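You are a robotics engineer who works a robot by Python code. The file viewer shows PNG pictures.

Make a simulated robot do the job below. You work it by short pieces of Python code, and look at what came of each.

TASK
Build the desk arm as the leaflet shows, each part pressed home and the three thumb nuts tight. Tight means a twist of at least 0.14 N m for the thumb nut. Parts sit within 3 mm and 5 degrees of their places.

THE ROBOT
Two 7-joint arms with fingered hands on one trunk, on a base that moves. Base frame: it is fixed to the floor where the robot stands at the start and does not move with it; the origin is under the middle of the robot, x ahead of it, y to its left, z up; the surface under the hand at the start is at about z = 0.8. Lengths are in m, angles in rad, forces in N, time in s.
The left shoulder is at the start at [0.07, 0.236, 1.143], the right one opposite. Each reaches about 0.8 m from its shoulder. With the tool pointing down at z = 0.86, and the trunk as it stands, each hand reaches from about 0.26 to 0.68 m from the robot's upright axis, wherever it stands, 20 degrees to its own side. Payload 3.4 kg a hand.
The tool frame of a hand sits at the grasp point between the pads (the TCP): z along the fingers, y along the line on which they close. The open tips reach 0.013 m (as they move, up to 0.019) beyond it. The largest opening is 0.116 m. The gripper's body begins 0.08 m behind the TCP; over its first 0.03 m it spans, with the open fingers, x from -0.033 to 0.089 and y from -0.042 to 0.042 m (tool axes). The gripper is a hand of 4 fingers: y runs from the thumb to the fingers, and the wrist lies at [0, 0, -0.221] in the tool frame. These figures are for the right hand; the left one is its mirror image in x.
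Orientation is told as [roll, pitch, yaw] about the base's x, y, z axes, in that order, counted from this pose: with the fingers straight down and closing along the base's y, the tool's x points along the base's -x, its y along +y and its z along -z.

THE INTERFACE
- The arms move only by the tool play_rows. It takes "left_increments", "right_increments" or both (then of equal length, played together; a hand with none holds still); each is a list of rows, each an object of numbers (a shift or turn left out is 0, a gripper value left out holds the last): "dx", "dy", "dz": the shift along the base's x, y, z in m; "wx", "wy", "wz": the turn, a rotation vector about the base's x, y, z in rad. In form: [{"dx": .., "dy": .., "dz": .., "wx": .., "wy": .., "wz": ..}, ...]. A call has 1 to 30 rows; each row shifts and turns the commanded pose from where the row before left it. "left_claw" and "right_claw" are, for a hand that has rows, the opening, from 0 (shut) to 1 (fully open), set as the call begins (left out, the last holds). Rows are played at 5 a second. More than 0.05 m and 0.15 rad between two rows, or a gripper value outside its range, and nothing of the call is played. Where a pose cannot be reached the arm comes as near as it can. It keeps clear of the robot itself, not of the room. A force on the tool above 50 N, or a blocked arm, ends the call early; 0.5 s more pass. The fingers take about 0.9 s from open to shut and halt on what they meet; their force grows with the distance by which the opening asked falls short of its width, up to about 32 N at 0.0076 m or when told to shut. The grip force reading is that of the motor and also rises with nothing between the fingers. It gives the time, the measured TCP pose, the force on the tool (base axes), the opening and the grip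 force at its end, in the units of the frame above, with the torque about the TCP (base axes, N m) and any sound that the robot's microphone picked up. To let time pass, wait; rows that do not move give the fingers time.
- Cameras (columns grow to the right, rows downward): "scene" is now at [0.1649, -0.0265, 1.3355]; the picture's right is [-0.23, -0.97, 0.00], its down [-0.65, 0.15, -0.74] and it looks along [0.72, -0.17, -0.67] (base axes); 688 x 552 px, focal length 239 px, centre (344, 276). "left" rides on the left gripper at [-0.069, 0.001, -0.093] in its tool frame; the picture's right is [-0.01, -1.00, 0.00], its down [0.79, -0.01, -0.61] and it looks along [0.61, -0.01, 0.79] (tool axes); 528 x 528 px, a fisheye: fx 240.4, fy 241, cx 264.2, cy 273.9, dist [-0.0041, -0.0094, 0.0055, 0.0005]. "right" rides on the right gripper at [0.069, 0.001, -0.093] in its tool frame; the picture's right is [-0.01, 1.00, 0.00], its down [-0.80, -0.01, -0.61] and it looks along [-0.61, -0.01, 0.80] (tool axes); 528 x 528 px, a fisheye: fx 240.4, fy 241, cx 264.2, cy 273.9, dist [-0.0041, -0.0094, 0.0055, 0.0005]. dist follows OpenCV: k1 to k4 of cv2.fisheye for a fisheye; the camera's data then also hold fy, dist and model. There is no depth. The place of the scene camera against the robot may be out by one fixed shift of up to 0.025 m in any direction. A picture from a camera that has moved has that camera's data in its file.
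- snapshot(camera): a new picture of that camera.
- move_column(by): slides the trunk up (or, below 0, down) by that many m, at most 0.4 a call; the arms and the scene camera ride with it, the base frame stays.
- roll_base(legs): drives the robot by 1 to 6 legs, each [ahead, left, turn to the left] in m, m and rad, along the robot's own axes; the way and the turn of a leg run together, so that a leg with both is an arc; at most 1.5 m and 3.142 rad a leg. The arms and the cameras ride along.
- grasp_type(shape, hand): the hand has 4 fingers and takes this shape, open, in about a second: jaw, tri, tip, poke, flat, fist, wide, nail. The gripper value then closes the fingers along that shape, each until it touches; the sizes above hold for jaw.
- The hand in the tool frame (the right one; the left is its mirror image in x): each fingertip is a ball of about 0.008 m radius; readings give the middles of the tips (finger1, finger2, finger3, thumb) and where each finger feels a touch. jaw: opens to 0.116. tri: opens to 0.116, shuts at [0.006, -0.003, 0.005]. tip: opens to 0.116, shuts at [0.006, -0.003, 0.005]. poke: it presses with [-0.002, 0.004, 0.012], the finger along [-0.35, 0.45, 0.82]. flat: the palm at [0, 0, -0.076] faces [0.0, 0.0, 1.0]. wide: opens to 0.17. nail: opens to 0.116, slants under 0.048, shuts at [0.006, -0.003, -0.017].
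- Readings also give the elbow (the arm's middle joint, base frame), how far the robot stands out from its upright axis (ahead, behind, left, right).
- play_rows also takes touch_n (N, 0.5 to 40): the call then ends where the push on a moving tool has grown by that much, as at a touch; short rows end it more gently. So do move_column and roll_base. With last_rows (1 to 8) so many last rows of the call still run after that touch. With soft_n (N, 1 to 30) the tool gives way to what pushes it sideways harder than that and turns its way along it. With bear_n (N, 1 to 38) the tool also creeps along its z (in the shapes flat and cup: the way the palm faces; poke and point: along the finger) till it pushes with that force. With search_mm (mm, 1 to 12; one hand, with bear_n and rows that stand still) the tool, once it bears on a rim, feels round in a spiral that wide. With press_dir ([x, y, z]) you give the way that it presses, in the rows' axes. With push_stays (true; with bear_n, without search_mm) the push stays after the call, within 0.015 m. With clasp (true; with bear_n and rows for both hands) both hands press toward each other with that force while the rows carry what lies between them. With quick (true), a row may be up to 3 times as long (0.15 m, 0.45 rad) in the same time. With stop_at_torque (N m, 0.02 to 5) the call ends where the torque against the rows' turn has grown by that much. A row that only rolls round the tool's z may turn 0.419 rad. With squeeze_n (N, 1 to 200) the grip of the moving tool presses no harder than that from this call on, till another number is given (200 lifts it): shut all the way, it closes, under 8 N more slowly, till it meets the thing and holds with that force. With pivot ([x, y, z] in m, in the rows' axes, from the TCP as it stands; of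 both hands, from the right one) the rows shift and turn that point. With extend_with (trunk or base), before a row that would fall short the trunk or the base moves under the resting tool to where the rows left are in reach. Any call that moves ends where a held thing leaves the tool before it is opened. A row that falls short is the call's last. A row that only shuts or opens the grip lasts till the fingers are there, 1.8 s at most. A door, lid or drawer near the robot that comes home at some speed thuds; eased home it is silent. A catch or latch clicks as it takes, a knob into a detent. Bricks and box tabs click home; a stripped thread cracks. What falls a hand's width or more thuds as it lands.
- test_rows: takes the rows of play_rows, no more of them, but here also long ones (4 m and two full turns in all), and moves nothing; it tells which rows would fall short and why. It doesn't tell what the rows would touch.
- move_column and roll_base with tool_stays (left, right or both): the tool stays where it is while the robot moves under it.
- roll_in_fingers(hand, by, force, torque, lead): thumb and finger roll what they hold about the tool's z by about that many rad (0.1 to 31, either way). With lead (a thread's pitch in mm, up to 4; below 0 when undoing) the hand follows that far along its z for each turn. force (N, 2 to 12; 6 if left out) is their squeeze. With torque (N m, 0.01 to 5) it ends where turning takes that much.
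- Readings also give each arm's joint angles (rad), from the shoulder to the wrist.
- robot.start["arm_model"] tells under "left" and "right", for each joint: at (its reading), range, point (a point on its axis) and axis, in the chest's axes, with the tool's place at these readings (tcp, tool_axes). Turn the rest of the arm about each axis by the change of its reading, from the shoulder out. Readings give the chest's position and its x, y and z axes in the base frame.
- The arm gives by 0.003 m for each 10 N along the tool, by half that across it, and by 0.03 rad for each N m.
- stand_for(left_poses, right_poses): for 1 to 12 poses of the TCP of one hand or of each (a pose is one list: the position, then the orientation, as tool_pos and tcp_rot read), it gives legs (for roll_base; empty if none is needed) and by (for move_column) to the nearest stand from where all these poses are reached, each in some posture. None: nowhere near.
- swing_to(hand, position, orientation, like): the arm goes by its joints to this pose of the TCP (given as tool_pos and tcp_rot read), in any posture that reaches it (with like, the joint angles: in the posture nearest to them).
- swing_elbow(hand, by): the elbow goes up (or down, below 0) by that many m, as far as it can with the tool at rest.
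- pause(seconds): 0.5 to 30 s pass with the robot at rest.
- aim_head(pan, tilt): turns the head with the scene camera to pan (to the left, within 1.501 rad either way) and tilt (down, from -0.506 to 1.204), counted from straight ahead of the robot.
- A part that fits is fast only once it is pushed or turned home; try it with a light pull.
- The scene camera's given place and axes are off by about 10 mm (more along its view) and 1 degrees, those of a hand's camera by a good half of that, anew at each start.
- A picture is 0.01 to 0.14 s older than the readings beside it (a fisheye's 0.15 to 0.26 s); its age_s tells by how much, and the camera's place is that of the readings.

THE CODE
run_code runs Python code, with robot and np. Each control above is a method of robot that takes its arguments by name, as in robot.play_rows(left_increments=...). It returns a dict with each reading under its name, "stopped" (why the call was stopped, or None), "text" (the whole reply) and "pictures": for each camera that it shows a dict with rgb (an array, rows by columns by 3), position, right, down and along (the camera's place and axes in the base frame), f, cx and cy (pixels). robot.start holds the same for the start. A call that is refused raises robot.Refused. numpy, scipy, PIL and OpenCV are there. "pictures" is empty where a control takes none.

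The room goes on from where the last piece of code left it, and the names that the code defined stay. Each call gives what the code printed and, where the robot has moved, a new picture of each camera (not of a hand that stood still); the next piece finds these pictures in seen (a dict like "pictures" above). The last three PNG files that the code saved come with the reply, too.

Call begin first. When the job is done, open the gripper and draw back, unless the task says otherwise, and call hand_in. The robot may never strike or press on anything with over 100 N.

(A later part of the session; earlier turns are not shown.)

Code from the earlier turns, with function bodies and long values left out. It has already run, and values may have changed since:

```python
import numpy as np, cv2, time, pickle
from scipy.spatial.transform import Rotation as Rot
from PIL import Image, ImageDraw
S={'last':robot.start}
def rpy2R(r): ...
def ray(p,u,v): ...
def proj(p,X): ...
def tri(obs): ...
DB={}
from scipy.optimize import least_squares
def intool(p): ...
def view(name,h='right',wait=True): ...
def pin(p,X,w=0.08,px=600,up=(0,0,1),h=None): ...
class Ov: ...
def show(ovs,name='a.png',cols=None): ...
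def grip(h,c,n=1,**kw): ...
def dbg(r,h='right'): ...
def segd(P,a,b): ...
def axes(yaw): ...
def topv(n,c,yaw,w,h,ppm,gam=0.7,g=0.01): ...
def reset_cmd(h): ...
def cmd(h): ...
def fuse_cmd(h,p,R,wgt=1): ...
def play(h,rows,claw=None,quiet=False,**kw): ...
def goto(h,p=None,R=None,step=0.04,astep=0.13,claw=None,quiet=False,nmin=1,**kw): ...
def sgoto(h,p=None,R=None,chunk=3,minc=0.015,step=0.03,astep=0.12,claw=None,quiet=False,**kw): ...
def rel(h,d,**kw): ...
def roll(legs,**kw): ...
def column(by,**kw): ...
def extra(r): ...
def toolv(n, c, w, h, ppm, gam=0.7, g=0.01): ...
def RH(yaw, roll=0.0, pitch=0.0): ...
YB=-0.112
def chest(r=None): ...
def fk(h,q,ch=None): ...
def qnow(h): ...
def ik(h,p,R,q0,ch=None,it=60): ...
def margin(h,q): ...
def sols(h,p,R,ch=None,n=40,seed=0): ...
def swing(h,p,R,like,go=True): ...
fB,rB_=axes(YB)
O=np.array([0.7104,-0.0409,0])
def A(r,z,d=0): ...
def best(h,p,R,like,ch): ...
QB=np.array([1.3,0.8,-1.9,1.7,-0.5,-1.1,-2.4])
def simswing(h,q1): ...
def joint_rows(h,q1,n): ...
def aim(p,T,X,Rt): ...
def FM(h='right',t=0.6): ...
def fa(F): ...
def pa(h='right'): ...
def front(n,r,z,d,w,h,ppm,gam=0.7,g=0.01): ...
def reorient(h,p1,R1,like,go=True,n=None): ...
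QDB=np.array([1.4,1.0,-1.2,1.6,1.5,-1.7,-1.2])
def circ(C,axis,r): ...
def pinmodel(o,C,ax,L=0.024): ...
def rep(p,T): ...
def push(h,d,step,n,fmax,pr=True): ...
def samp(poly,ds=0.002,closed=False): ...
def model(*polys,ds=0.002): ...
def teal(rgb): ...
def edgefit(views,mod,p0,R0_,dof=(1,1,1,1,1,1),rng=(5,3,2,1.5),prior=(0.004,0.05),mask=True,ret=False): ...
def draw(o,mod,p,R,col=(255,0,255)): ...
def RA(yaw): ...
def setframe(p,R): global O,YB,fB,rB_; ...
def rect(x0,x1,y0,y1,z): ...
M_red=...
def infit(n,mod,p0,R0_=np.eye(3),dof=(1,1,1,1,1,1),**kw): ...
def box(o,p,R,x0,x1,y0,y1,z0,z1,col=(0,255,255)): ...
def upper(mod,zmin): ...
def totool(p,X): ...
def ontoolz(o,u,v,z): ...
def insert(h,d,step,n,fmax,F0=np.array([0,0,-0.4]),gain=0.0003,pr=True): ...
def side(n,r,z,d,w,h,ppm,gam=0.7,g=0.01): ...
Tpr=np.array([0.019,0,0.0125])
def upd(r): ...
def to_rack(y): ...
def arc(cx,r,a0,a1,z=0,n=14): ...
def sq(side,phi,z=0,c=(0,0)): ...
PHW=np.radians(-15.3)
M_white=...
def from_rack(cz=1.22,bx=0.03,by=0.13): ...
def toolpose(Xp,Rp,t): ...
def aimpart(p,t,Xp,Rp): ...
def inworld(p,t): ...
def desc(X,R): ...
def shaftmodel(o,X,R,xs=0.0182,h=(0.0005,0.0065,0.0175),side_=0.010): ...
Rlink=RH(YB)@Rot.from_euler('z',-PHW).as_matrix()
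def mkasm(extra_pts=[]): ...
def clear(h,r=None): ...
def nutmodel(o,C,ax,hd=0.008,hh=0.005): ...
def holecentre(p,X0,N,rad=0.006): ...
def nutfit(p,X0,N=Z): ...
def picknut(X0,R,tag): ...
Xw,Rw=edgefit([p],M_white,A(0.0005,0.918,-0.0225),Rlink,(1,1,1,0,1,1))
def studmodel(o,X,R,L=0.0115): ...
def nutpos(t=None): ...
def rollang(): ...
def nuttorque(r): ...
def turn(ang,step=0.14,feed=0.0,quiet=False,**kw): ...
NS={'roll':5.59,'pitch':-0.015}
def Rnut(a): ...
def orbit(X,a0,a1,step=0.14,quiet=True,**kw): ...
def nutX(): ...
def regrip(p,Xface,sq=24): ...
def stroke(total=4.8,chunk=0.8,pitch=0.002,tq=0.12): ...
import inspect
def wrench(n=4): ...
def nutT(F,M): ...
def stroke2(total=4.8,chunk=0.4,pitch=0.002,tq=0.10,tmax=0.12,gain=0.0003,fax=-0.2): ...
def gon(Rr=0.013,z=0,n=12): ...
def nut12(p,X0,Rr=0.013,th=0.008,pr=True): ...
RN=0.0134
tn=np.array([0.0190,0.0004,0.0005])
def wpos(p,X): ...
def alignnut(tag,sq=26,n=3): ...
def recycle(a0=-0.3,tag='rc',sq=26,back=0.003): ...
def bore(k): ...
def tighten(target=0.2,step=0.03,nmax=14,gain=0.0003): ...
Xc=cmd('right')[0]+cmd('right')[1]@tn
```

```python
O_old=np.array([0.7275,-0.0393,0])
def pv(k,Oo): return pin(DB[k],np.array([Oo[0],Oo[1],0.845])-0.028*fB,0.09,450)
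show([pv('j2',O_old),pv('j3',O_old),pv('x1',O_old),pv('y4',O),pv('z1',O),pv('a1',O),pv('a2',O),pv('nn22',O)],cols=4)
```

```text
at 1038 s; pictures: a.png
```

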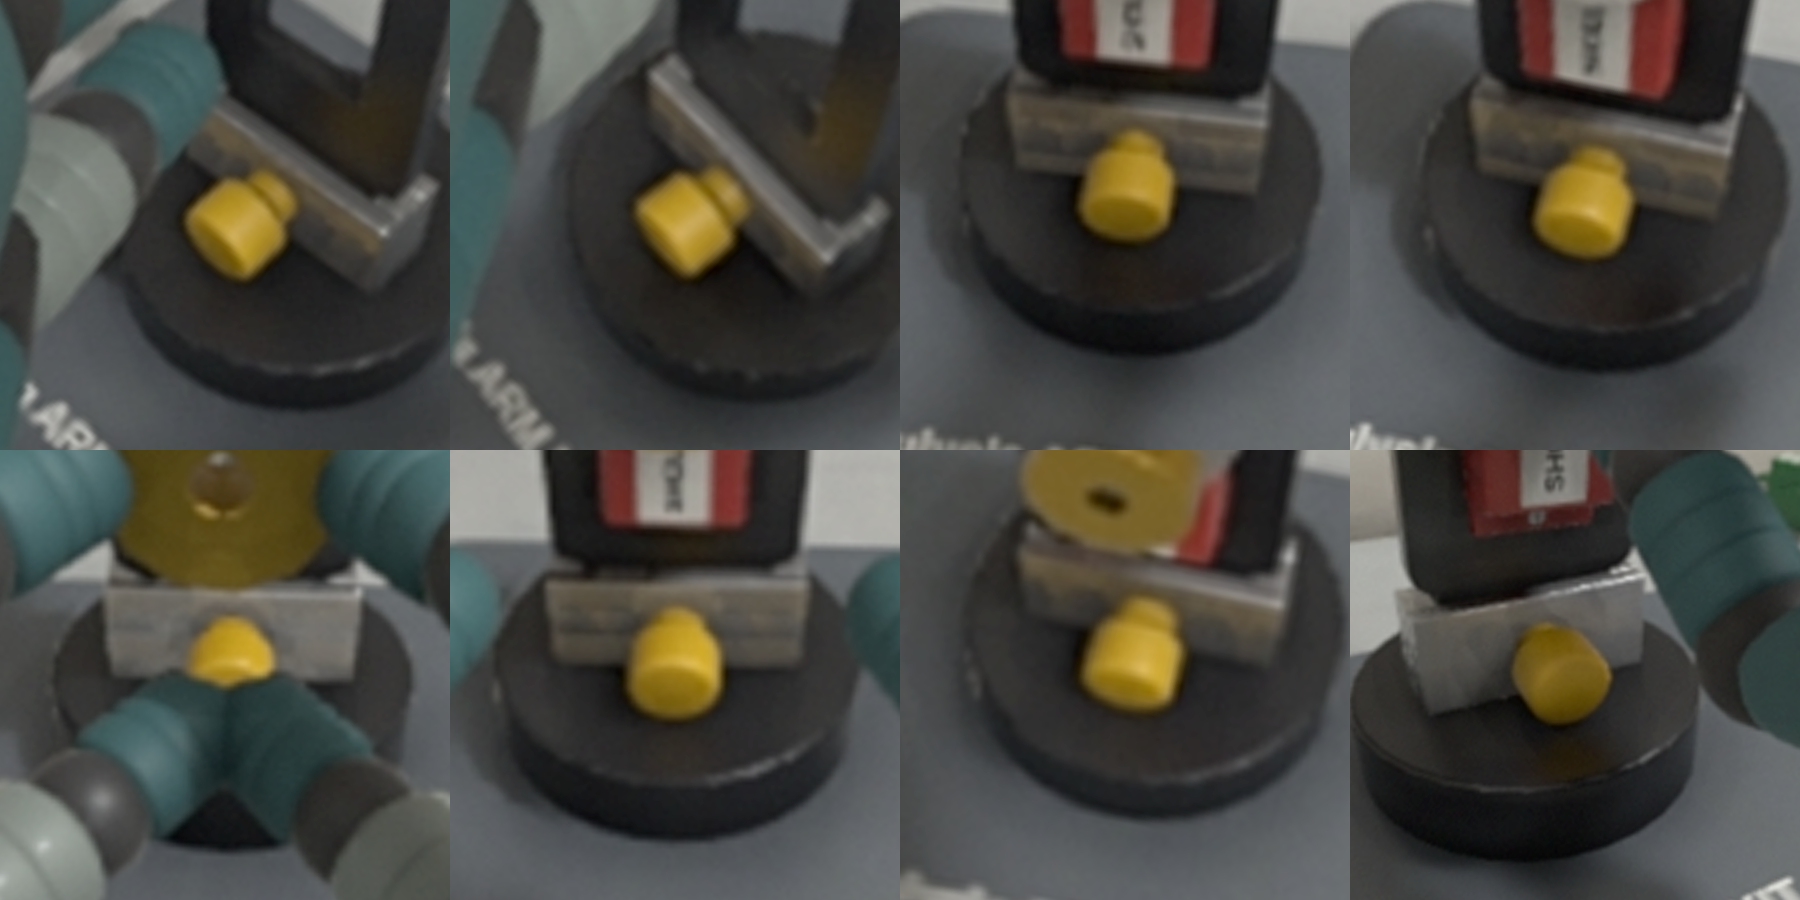

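```python
ks=['r3','r4','r5','r6','s1','s2','s3','s4','s5','s6','s7','s8']
show([np.array(Image.fromarray(DB[k]['rgb'][120:384,132:396]).resize((440,440),Image.BICUBIC)) for k in ks],cols=4)
for k in ks: print(k,np.round(DB[k]['tp'],4),np.round(Rot.from_matrix(DB[k]['tR']).as_rotvec(),2))
print(M_red[0].min(0),M_red[0].max(0),np.unique(np.round(M_red[0][:,2],4)))
print(M_white[0].min(0),M_white[0].max(0),PHW,Xw,Rw,Rlink, Tpr)
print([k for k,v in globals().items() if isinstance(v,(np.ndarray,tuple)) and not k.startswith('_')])
```

```text
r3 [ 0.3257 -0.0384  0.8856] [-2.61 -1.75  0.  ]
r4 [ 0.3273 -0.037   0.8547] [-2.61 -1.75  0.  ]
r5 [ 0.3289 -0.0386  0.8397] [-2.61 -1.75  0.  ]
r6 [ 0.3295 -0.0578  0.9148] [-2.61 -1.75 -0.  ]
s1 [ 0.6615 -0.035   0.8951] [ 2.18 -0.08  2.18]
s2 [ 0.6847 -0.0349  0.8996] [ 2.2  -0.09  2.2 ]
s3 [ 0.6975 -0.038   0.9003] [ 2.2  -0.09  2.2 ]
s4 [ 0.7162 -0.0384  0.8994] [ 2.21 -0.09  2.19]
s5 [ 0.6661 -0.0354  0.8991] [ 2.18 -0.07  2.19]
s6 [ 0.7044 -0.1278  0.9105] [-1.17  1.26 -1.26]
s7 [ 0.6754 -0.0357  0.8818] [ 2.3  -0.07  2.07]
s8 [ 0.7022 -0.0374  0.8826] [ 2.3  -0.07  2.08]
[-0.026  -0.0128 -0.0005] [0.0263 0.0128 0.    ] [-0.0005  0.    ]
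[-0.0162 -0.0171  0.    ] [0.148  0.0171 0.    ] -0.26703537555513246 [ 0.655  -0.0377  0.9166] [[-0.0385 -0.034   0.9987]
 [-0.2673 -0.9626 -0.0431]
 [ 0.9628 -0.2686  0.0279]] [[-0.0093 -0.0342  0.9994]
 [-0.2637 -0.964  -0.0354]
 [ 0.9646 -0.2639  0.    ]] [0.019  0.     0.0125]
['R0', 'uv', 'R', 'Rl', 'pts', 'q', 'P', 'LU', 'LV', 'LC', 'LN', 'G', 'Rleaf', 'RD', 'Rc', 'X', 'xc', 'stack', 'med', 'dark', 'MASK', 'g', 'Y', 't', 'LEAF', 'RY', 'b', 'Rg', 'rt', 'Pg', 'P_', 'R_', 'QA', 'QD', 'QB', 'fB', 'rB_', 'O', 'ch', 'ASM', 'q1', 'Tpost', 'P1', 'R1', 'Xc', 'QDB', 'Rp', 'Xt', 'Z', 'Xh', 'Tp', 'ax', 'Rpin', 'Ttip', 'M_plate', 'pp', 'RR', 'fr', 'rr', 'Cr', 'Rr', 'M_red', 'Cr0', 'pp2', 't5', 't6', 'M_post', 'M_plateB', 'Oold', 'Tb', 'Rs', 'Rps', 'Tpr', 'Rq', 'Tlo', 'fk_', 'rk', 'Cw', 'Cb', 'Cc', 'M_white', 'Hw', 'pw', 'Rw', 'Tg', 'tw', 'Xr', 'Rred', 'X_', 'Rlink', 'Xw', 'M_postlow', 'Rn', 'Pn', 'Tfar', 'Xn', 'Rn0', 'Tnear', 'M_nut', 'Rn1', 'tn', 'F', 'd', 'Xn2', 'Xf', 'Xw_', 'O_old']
at 1038 s; pictures: a.png
```

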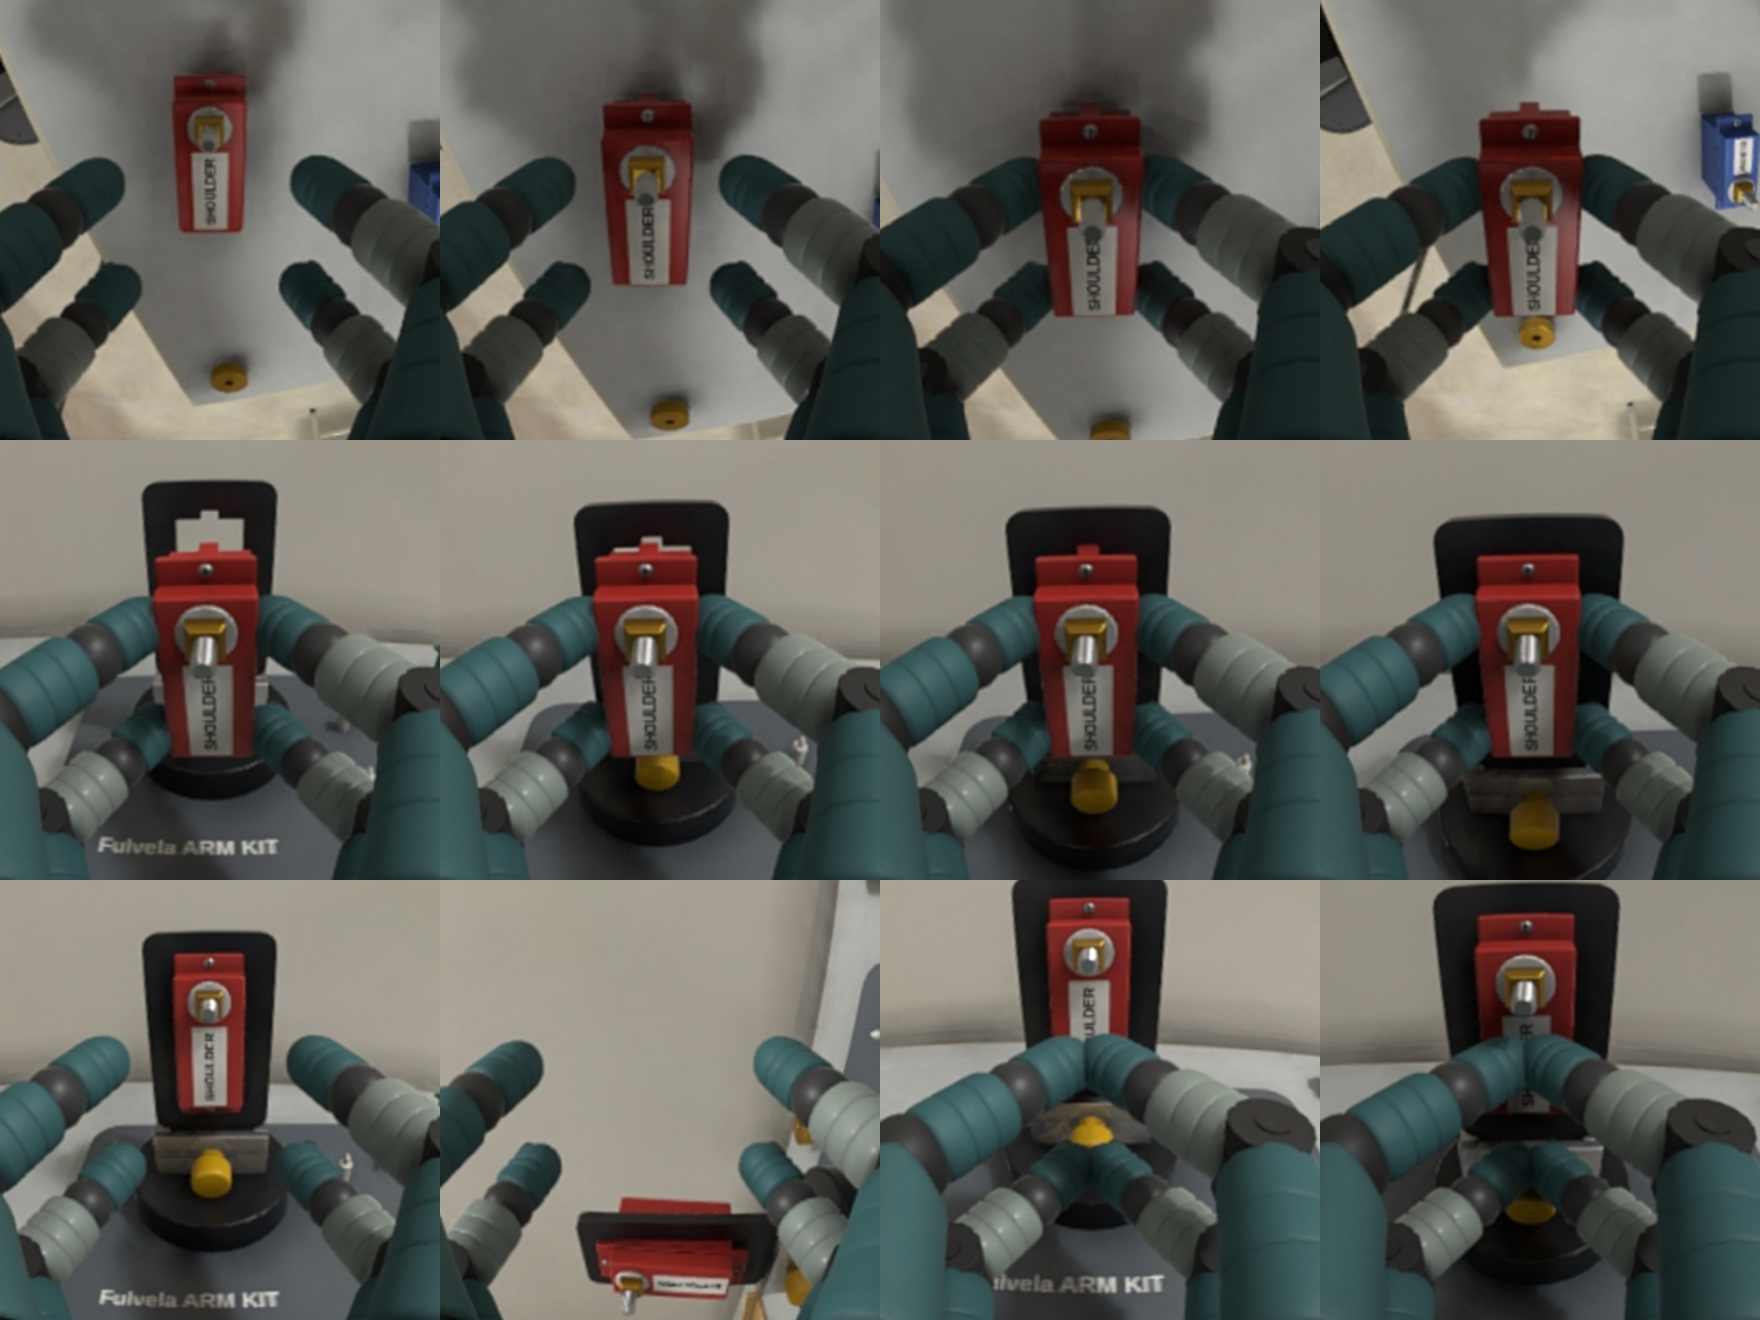

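```python
Xw2,Rw2=edgefit([DB['a1'],DB['a2']],M_white,Xw,Rw,rng=(4,3,2,1.5))
print(desc(Xw,Rw));print(desc(Xw2,Rw2))
print(QDB,QB,qnow('right'))
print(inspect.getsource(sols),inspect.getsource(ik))
for yaw in [0,0.7,1.44,-1.7]:
    q,e=ik('right',np.array([0.424,-0.10,0.9]),rpy2R([0,0,yaw]),QDB);print(yaw,np.round(q,2),round(e,4))
ovs=[]
for k in ['a1','a2']:
    o=pin(DB[k],Xw2+Rw2@[0.116,0,0],0.09,700,up=Rw2[:,0]);o.im=np.clip((o.raw.astype(float)-110)*2.6,0,255).astype(np.uint8).copy()
    for P in Xw2+M_white[0]@Rw2.T:
        u,v=o.uv(P)[:2] if np.ndim(o.uv(P))==1 else o.uv(P)[0]
        cv2.circle(o.im,(int(u),int(v)),1,(255,0,0),-1)
    ovs.append(o)
show(ovs)
```

```text
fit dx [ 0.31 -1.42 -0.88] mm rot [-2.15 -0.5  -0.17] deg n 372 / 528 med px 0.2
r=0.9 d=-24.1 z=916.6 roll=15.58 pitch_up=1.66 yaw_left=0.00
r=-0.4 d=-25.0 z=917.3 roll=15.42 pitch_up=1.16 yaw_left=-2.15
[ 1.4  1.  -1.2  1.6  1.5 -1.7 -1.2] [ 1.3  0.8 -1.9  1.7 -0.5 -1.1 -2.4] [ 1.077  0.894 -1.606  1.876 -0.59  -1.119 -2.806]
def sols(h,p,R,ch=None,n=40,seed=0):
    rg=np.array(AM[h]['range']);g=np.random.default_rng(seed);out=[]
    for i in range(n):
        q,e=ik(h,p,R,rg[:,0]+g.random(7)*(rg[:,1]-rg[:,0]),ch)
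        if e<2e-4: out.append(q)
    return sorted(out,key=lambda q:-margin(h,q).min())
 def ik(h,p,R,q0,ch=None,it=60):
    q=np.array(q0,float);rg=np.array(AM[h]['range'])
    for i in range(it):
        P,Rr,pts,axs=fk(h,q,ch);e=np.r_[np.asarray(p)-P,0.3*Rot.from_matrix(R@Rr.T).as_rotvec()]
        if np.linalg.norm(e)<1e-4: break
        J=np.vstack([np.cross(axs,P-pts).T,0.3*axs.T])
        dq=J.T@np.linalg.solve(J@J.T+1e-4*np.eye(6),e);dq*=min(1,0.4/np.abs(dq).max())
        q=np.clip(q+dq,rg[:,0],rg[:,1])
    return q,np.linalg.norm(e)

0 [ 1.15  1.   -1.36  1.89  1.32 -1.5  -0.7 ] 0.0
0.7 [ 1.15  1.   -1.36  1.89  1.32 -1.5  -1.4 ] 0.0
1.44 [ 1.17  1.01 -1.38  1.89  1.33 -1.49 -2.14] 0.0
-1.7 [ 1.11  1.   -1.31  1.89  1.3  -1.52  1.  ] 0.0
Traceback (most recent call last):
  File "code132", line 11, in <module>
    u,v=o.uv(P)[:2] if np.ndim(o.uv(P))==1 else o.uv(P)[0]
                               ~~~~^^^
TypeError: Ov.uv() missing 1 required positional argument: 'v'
at 1038 s; pictures: none, as the robot has not moved
```

```python
Xw,Rw=Xw2,Rw2
ASM=mkasm()
sgoto('right',[0.57,-0.22,1.02],RH(YB,0,0.2),quiet=True,claw=0.5)
upd(robot.grasp_type(shape='jaw',hand='right'))
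Rb0=rpy2R([0,0,1.44])
reorient('right',[0.46,-0.18,1.0],Rb0,np.array([1.17,1.01,-1.38,1.89,1.33,-1.49,-2.14]))
sgoto('right',[0.424,-0.10,0.90],Rb0,claw=0.5)
p=view('bl1')
show([topv('bl1',[0.424,-0.10,0.836],1.44+np.pi,0.08,0.1,8000)])
```

```text
q1 [ 1.35  1.1  -1.27  1.73  1.49 -1.69 -2.4 ] err 0.0
leaf 0.215 asm 0.154 wrist z 1.069 every row is in reach
t=1049.6 right p=[0.4622, -0.1808, 1.0] rpy=[-0.001, 0.003, 1.438] F=[0.0, 0.5, -1.1] M=[-0.02, -0.02, 0.03] w=0.1158 g=0.0 stop=None right zturn: [5.411, -0.524]
[ 1.265  1.091 -1.155  1.74   1.454 -1.731 -2.395]
t=1051.8 right p=[0.4247, -0.1, 0.9003] rpy=[-0.003, 0.005, 1.438] F=[-1.1, 1.0, -0.2] M=[0.01, -0.03, 0.04] w=0.0573 g=0.0 stop=None right zturn: [5.411, -0.873] {'up': 0.391, 'fore': 0.131, 'hand': 0.113, 'cam': 0.208, 'wz': 0.265, 'aF': 0.183, 'aH': 0.179, 'aC': 0.23}
at 1052 s; pictures: scene, right, a.png
```

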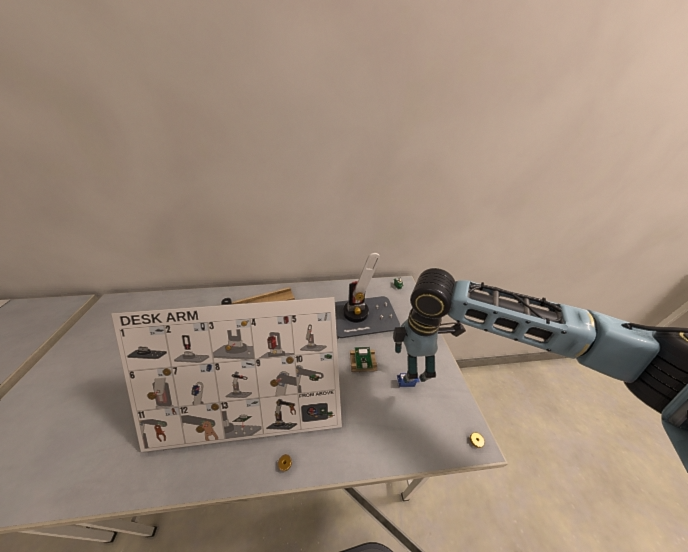

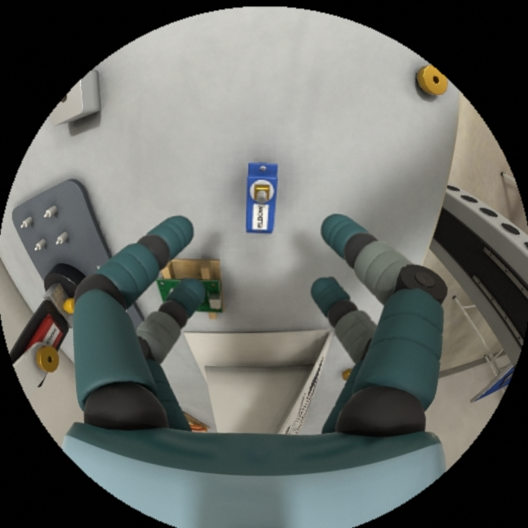

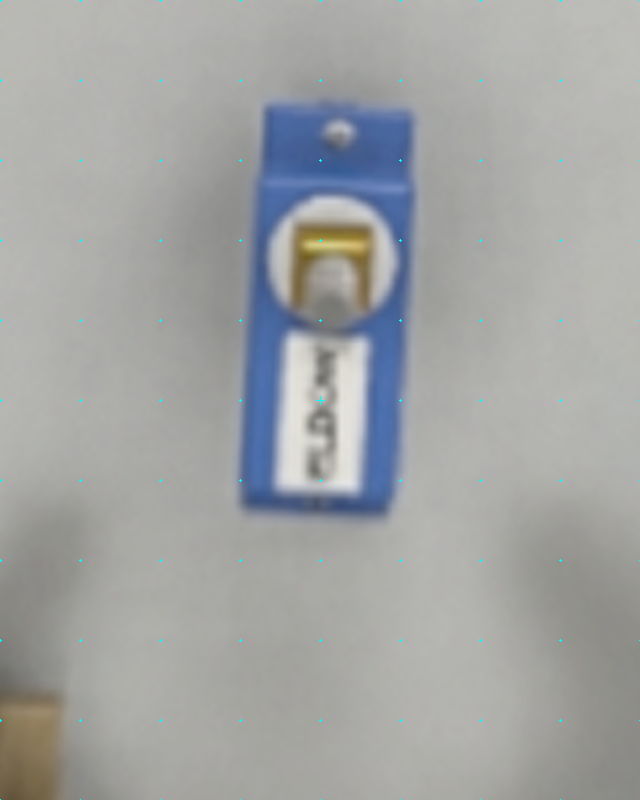

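```python
Rb0=rpy2R([0,0,1.44-0.05])
sgoto('right',[0.375,-0.085,0.875],Rb0,quiet=True,claw=0.9);view('bl2')
sgoto('right',[0.43,-0.05,0.885],Rb0,quiet=True,claw=0.5);view('bl3')
sgoto('right',[0.422,-0.115,0.875],Rb0,quiet=True,claw=0.5);view('bl4')
Cs=np.array([0.4235,-0.107,0.83])
show([pin(DB[k],Cs,0.08,600,up=-Rb0[:,2]*0.3+Rb0[:,0]) for k in ['bl2','bl3','bl4']])
```

```text
at 1057 s; pictures: scene, right, a.png
```

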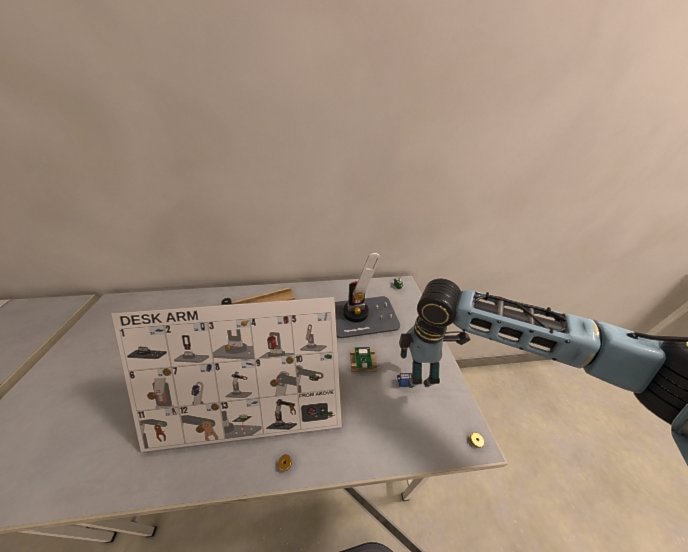

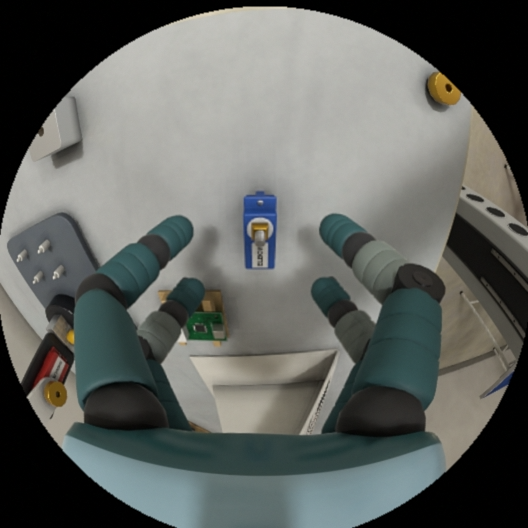

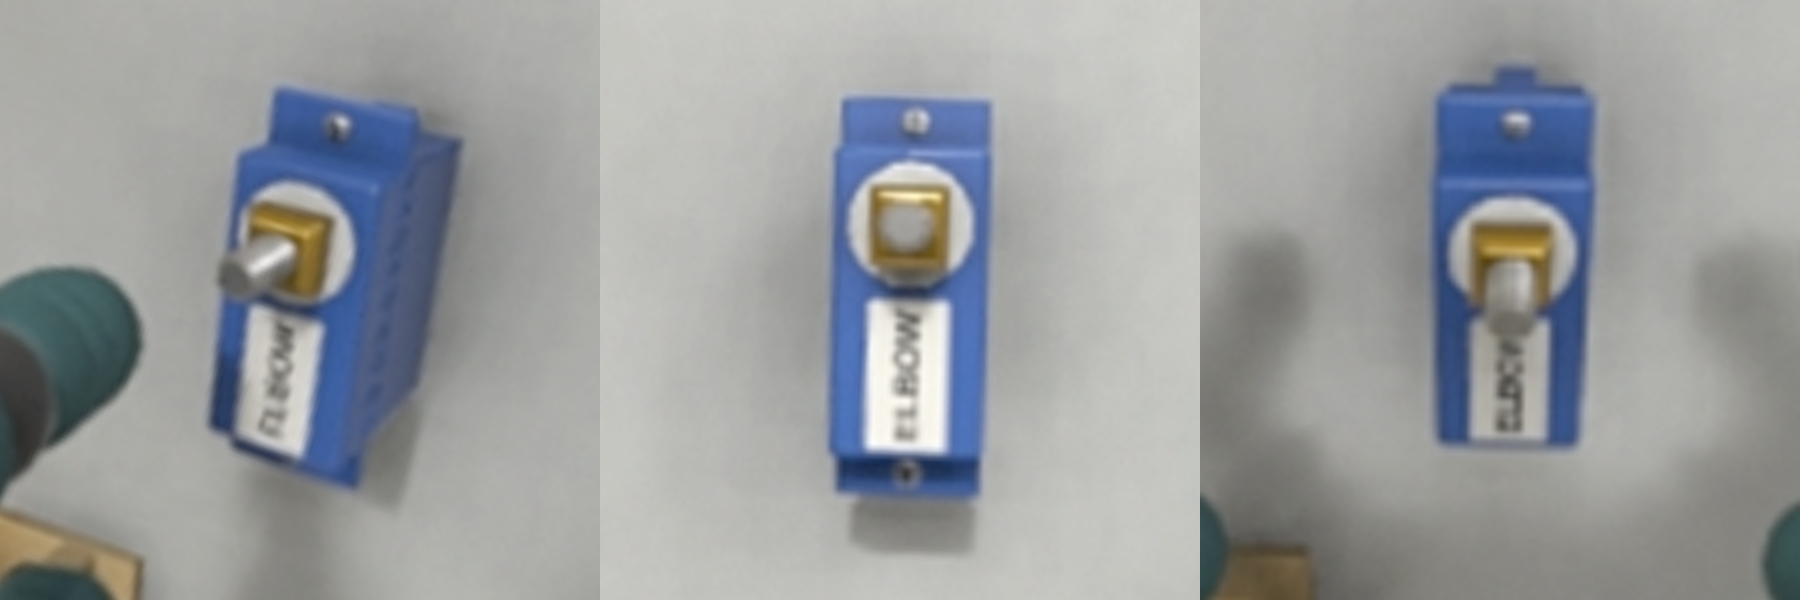

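```python
V={k:pin(DB[k],Cs,0.08,600,up=-Rb0[:,2]*0.3+Rb0[:,0]) for k in ['bl2','bl3','bl4']}
def tv(V,**obs):
    X,e=tri([(DB[k],*np.ravel(V[k].uv(*uv))[-2:]) if not isinstance(V[k].uv(*uv),tuple) else V[k].uv(*uv) for k,uv in obs.items()]);return X,e
print(V['bl2'].uv(238,153).__class__, [type(x) for x in V['bl2'].uv(238,153)])
P={}
P['TL']=tv(V,bl2=(238,153),bl3=(236,150),bl4=(235,180))
P['TR']=tv(V,bl2=(381,180),bl3=(391,150),bl4=(394,182))
P['BR']=tv(V,bl2=(335,472),bl3=(384,455),bl4=(379,446))
P['BL']=tv(V,bl2=(208,428),bl3=(231,455),bl4=(238,443))
P['fTL']=tv(V,bl2=(277,88),bl3=(243,98),bl4=(238,100))
P['fTR']=tv(V,bl2=(417,110),bl3=(390,101),bl4=(393,103))
P['stud']=tv(V,bl2=(236,275),bl3=(307,228),bl4=(312,315))
P['screw']=tv(V,bl2=(338,127),bl3=(316,120),bl4=(316,124))
for k,(X,e) in P.items(): print(k,np.round(X*1000,1),e)
```

```text
<class 'tuple'> [<class 'dict'>, <class 'numpy.float64'>, <class 'numpy.float64'>]
TL [ 428.  -127.7  836.1] [0.0003, 0.0002, 0.0004]
TR [ 408.9 -124.6  836.4] [0.0005, 0.0005, 0.0002]
BR [416.  -86.3 837. ] [0.0004, 0.0003, 0.0004]
BL [435.4 -89.2 835.8] [0.0003, 0.0003, 0.0003]
fTL [ 426.6 -134.8  827.4] [0.0001, 0.0002, 0.0001]
fTR [ 407.5 -131.5  827.4] [0.0005, 0.0004, 0.0002]
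stud [ 420.2 -116.7  852.5] [0.0007, 0.0005, 0.0007]
screw [ 417.5 -130.2  828.5] [0.0004, 0.0, 0.0003]
at 1057 s; pictures: none, as the robot has not moved
```

```python
def servomodel(L,W,fl,fz,H,key=(0.003,0.0025)):
    return model(rect(-L/2,L/2,-W/2,W/2,0),[[L/2,-W/2,fz],[L/2+fl,-W/2,fz],[L/2+fl,W/2,fz],[L/2,W/2,fz]],ds=0.0015)
def servolines(o,X,R,L,W,fl,fz,H,sx,sh=0.016,col=(255,0,255)):
    T=lambda P:X+np.array(P,float)@R.T
    o.line(T(rect(-L/2,L/2,-W/2,W/2,0)),col);o.line(T(rect(-L/2-fl,L/2+fl,-W/2,W/2,fz)),(0,255,255));o.line(T(rect(-L/2,L/2,-W/2,W/2,H)),(0,255,0));o.line(T([[sx,0,0],[sx,0,-sh]]),(255,0,0));return o
BL=dict(L=0.0398,W=0.0199,fl=0.007,fz=0.009,H=0.0353)
M_blue=servomodel(**BL)
Rb0=rpy2R([0,0,1.384]);Cbl=np.array([0.4221,-0.10695,0.8363])
Cbl,Rbl=edgefit([DB['bl4']],M_blue,Cbl,Rb0,(1,1,0,0,0,1));print(Cbl)
Tb=np.array([0,0.0003,0.001])
P1,R1=aim(DB['bl4'],Tb,Cbl,Rbl)
goto('right',P1+[0,0,0.02],R1,step=0.01,claw=0.34,quiet=True)
goto('right',P1+[0,0,0.003],R1,step=0.005,touch_n=2)
p=view('bl5');X5,R5=edgefit([p],M_blue,Cbl,Rbl,(1,1,0,0,0,1));print(totool(p,X5),np.degrees(Rot.from_matrix(p['fR'].T@R5).as_rotvec()))
t5=infit('bl5',M_blue,totool(p,X5),dof=(1,1,1,0,0,1))
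show([servolines(pin(intool(p),Tb,0.09,800,up=(1,0,0)),*t5,**BL,sx=0.01),pin(intool(p),Tb,0.09,800,up=(1,0,0))])
```

```text
fit dx [0.48 0.04 0.  ] mm rot [0.   0.   0.11] deg n 101 / 103 med px 0.17
[ 0.422  -0.1074  0.8363]
t=1059.4 right p=[0.4226, -0.1083, 0.8406] rpy=[0.0, 0.005, 1.377] F=[-0.2, -0.6, -0.1] M=[0.0, 0.0, 0.01] w=0.0383 g=0.1 stop=None right zturn: [5.76, -0.873]
fit dx [ 0.04 -0.17  0.  ] mm rot [0.   0.   0.13] deg n 102 / 103 med px 0.2
[-0.0007  0.0006  0.0041] [ 0.0237 -0.2754 -0.1426]
fit dx [-0.48 -0.03  1.01] mm rot [ 0.    0.   -0.16] deg n 102 / 103 med px 0.12
  in tool [-1.2  0.6  5.1] [ 0.    0.   -0.16]
at 1060 s; pictures: scene, right, a.png
```

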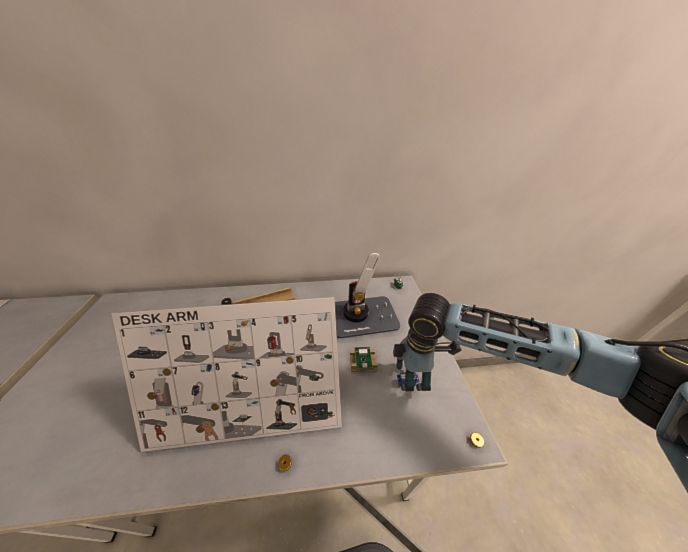

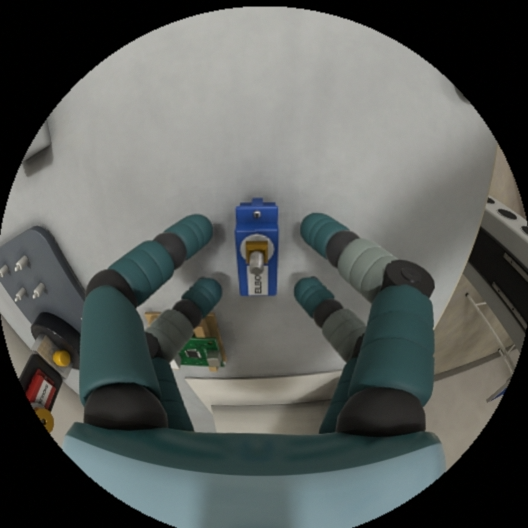

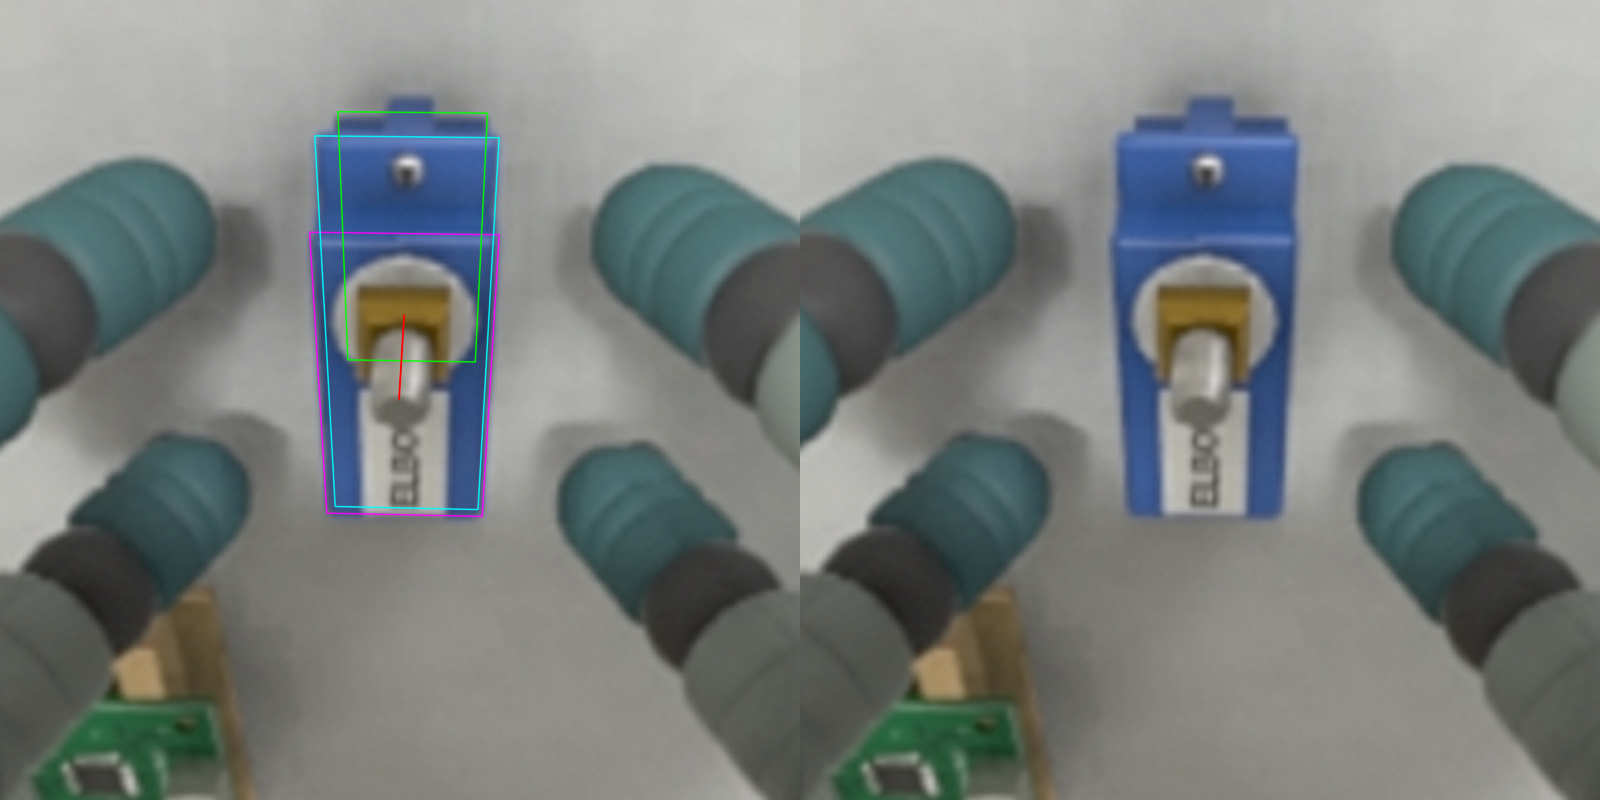

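```python
rel('right',p['fR']@np.array([-0.0009,0.0003,0.0040]),step=0.002,touch_n=2.5)
r=grip('right',0.0,n=7,squeeze_n=26);print(r['right_fingertips'])
rel('right',[0,0,0.03],step=0.008)
p=view('bl6');t6=infit('bl6',M_blue,[0,0.0003,0.0005],dof=(1,1,1,1,1,1),prior=(0.003,0.03))
print(S['last']['right_fingertips'],S['last'].get('right_touch'))
show([servolines(pin(intool(p),Tb,0.09,800,up=(1,0,0)),*t6,**BL,sx=0.01),pin(intool(p),Tb,0.09,800,up=(1,0,0))])
```

```text
t=1061.0 right p=[0.4236, -0.1054, 0.8369] rpy=[0.0, 0.003, 1.377] F=[-0.5, 0.2, -0.6] M=[0.01, -0.01, 0.05] w=0.0383 g=0.1 stop=None right zturn: [5.76, -0.873]
t=1063.6 right p=[0.4236, -0.1054, 0.8367] rpy=[0.0, 0.003, 1.377] F=[0.5, 0.2, 0.4] M=[-0.02, 0.01, 0.0] w=0.0159 g=25.9 stop=None left_mean force: [-0.13, 0.07, -0.06] | right_mean force: [0.07, -0.02, -0.01] | right_touch: [[0.0194, 0.0111, 0.0038], [-0.018, 0.0116, 0.0044], [-0.0189, -0.0089, 0.0043], [0.0179, -0.0087, 0.004]] | right zturn: [5.76, -0.873]
[[0.0188, 0.0147, 0.0046], [-0.0189, 0.0164, 0.0037], [-0.0188, -0.014, 0.0045], [0.0194, -0.0133, 0.0032]]
t=1064.9 right p=[0.4238, -0.1053, 0.8671] rpy=[-0.002, 0.003, 1.377] F=[-0.1, 0.7, -0.3] M=[-0.01, 0.01, 0.03] w=0.0164 g=26.2 stop=None right_touch: [[0.0187, 0.0109, 0.0042], [-0.0187, 0.0111, 0.0044], [-0.0189, -0.0093, 0.0047], [0.0183, -0.0084, 0.004]] | right zturn: [5.411, -0.873]
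fit dx [-1.09  1.35  0.34] mm rot [3.3  3.17 0.1 ] deg n 62 / 103 med px 0.14
  in tool [-1.1  1.6  0.8] [3.3  3.17 0.1 ]
[[0.0188, 0.0159, 0.0038], [-0.0189, 0.0164, 0.0037], [-0.0188, -0.014, 0.0045], [0.0191, -0.0128, 0.0037]] [[0.0192, 0.0103, 0.0049], [-0.0185, 0.0113, 0.0032], [-0.019, -0.0083, 0.0036], [0.0182, -0.0091, 0.0037]]
at 1065 s; pictures: scene, right, a.png
```

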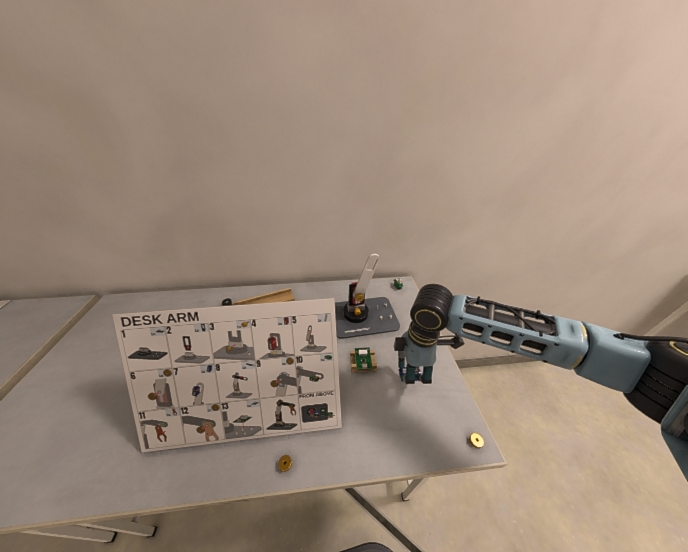

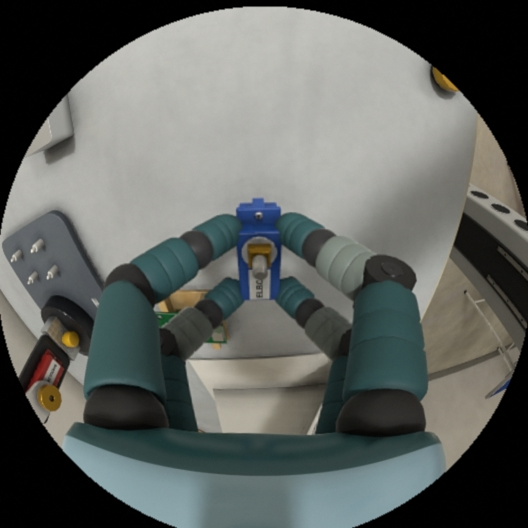

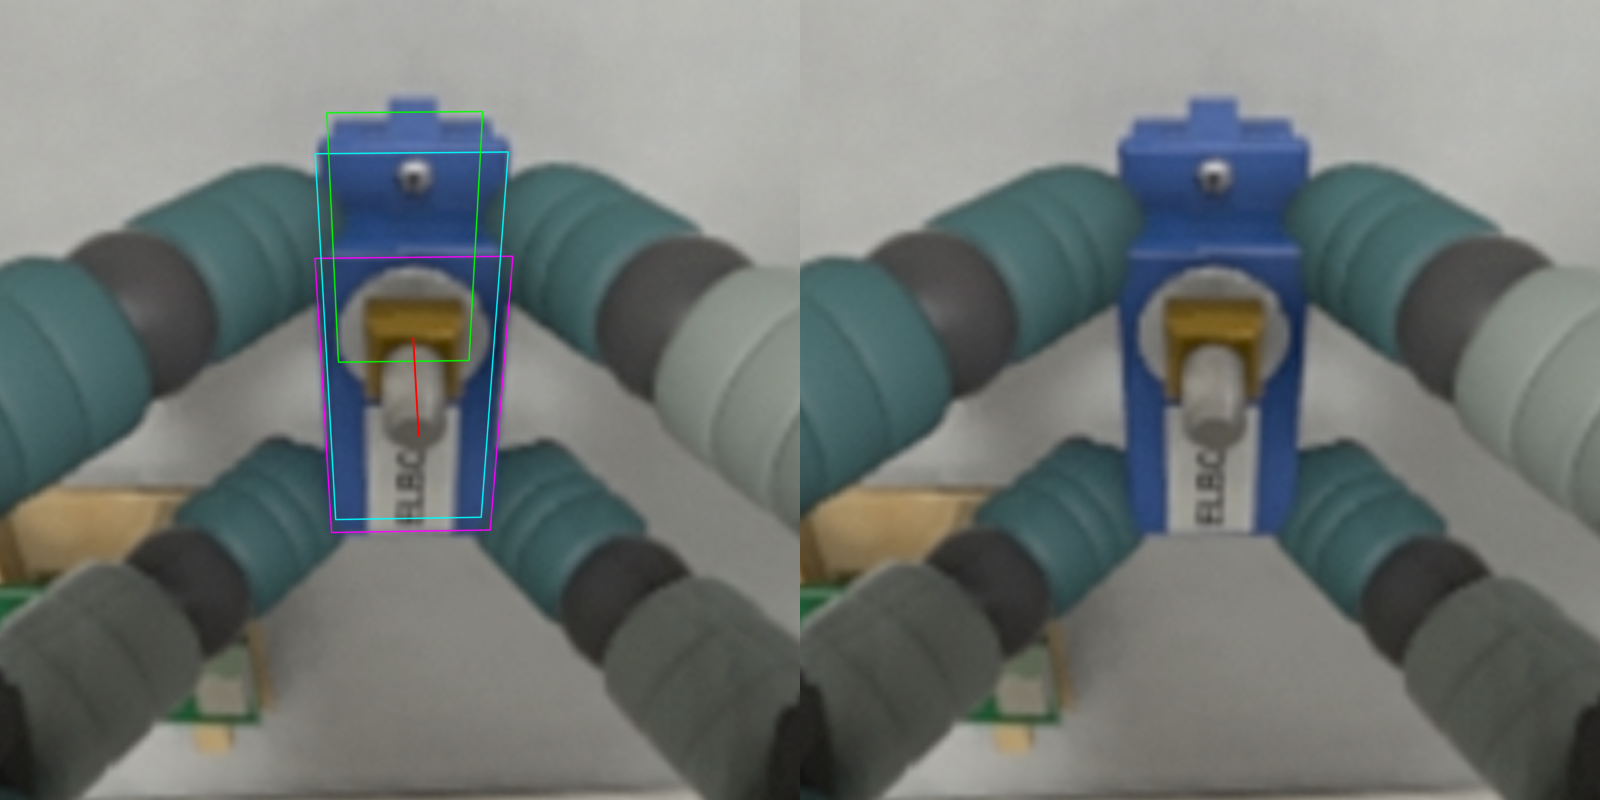

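```python
def pnp(o0,t0,o1,corr,prior=0.05):
    """corr: ((u0,v0),(u1,v1),zlevel). returns the part's pose in view 1 given its pose t0 in view 0 (both in the views' frames)"""
    Ms=[];obs=[]
    for a,b,z in corr:
        o,d=ray(*o0.uv(*a));om=t0[1].T@(o-t0[0]);dm=t0[1].T@d;Ms.append(om+dm*(z-om[2])/dm[2]);q,u,v=o1.uv(*b);obs.append([u,v])
    Ms=np.array(Ms);obs=np.array(obs)
    f=lambda x:np.r_[(proj(q,t0[0]+x[:3]+Ms@(t0[1]@Rot.from_rotvec(x[3:]).as_matrix()).T)-obs).ravel()/0.3,x[3:]/prior]
    s=least_squares(f,np.zeros(6),x_scale=0.001);x=s.x
    X,R=t0[0]+x[:3],t0[1]@Rot.from_rotvec(x[3:]).as_matrix()
    print('pnp',np.round(X*1000,1),np.round(np.degrees(Rot.from_matrix(R).as_rotvec()),2),'res',np.round(np.abs(s.fun[:-3]).mean()*0.3,2));return (X,R),Ms
o5=pin(intool(DB['bl5']),Tb,0.09,800,up=(1,0,0));o6=pin(intool(DB['bl6']),Tb,0.09,800,up=(1,0,0))
t5=(np.array([-0.0009,0.0006,0.0045]),Rot.from_rotvec(np.radians([0,-0.2,-0.15])).as_matrix())
H=0.0353
tb,Ms=pnp(o5,t5,o6,[((388,97),(389,98),H),((434,98),(438,98),H),((336,118),(334,120),H),((489,119),(493,120),H),((407,170),(414,177),0.008),((399,409),(414,433),-0.016),((328,516),(331,534),0),((483,517),(494,533),0),((358,287),(366,299),-0.001),((450,288),(463,298),-0.001)])
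print(np.round(Ms*1000,1))
SW=0.1161
Xwin=Xw+Rw@[SW,0,0];print(desc(Xwin,Rw))
sgoto('right',[0.46,-0.18,1.0],Rb0,quiet=True)
Pt,Rt=toolpose(Xwin-0.075*Rw[:,2],Rw,tb)
reorient('right',[0.54,-0.17,1.03],Rt,QB)
sgoto('right',Pt,Rt)
p=view('bl7')
```

```text
pnp [ 0.5  1.7 -0.4] [1.41 0.41 0.06] res 0.2
[[ 21.9  -3.2  35.3]
 [ 21.8   2.9  35.3]
 [ 19.  -10.1  35.3]
 [ 19.1  10.2  35.3]
 [ 23.4   0.1   8. ]
 [  8.9   0.1 -16. ]
 [-20.2  -9.7   0. ]
 [-19.8  10.1   0. ]
 [ 13.9  -4.9  -1. ]
 [ 14.    5.   -1. ]]
r=30.5 d=-27.4 z=1029.2 roll=15.42 pitch_up=1.16 yaw_left=-2.15
q1 [ 1.34  1.28 -1.96  2.13 -0.65 -1.13 -2.35] err 0.0
leaf 0.175 asm 0.136 wrist z 1.031 every row is in reach
t=1076.5 right p=[0.54, -0.1693, 1.0324] rpy=[-1.553, 1.302, 1.487] F=[-0.4, -0.1, 0.2] M=[0.04, 0.03, 0.0] w=0.0161 g=26.3 stop=None right_touch: [[0.0189, 0.0097, 0.0037], [-0.0187, 0.0112, 0.0038], [-0.0191, -0.0081, 0.0036], [0.0182, -0.0099, 0.0036]] | right zturn: [5.585, -0.698]
[ 1.307  1.295 -1.92   2.159 -0.649 -1.129 -2.377]
t=1078.4 right p=[0.5765, -0.0573, 1.0291] rpy=[-1.554, 1.302, 1.487] F=[-0.1, 0.3, -0.5] M=[-0.05, 0.01, 0.0] w=0.0161 g=25.7 stop=None right_touch: [[0.0198, 0.0102, 0.0043], [-0.0191, 0.0113, 0.0048], [-0.0176, -0.0088, 0.0039], [0.0182, -0.0102, 0.0037]] | right zturn: [6.283, -0.873] {'up': 0.369, 'fore': 0.094, 'hand': 0.056, 'cam': 0.103, 'wz': 0.174, 'aF': 0.246, 'aH': 0.14, 'aC': 0.149}
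at 1079 s; pictures: scene, right
```

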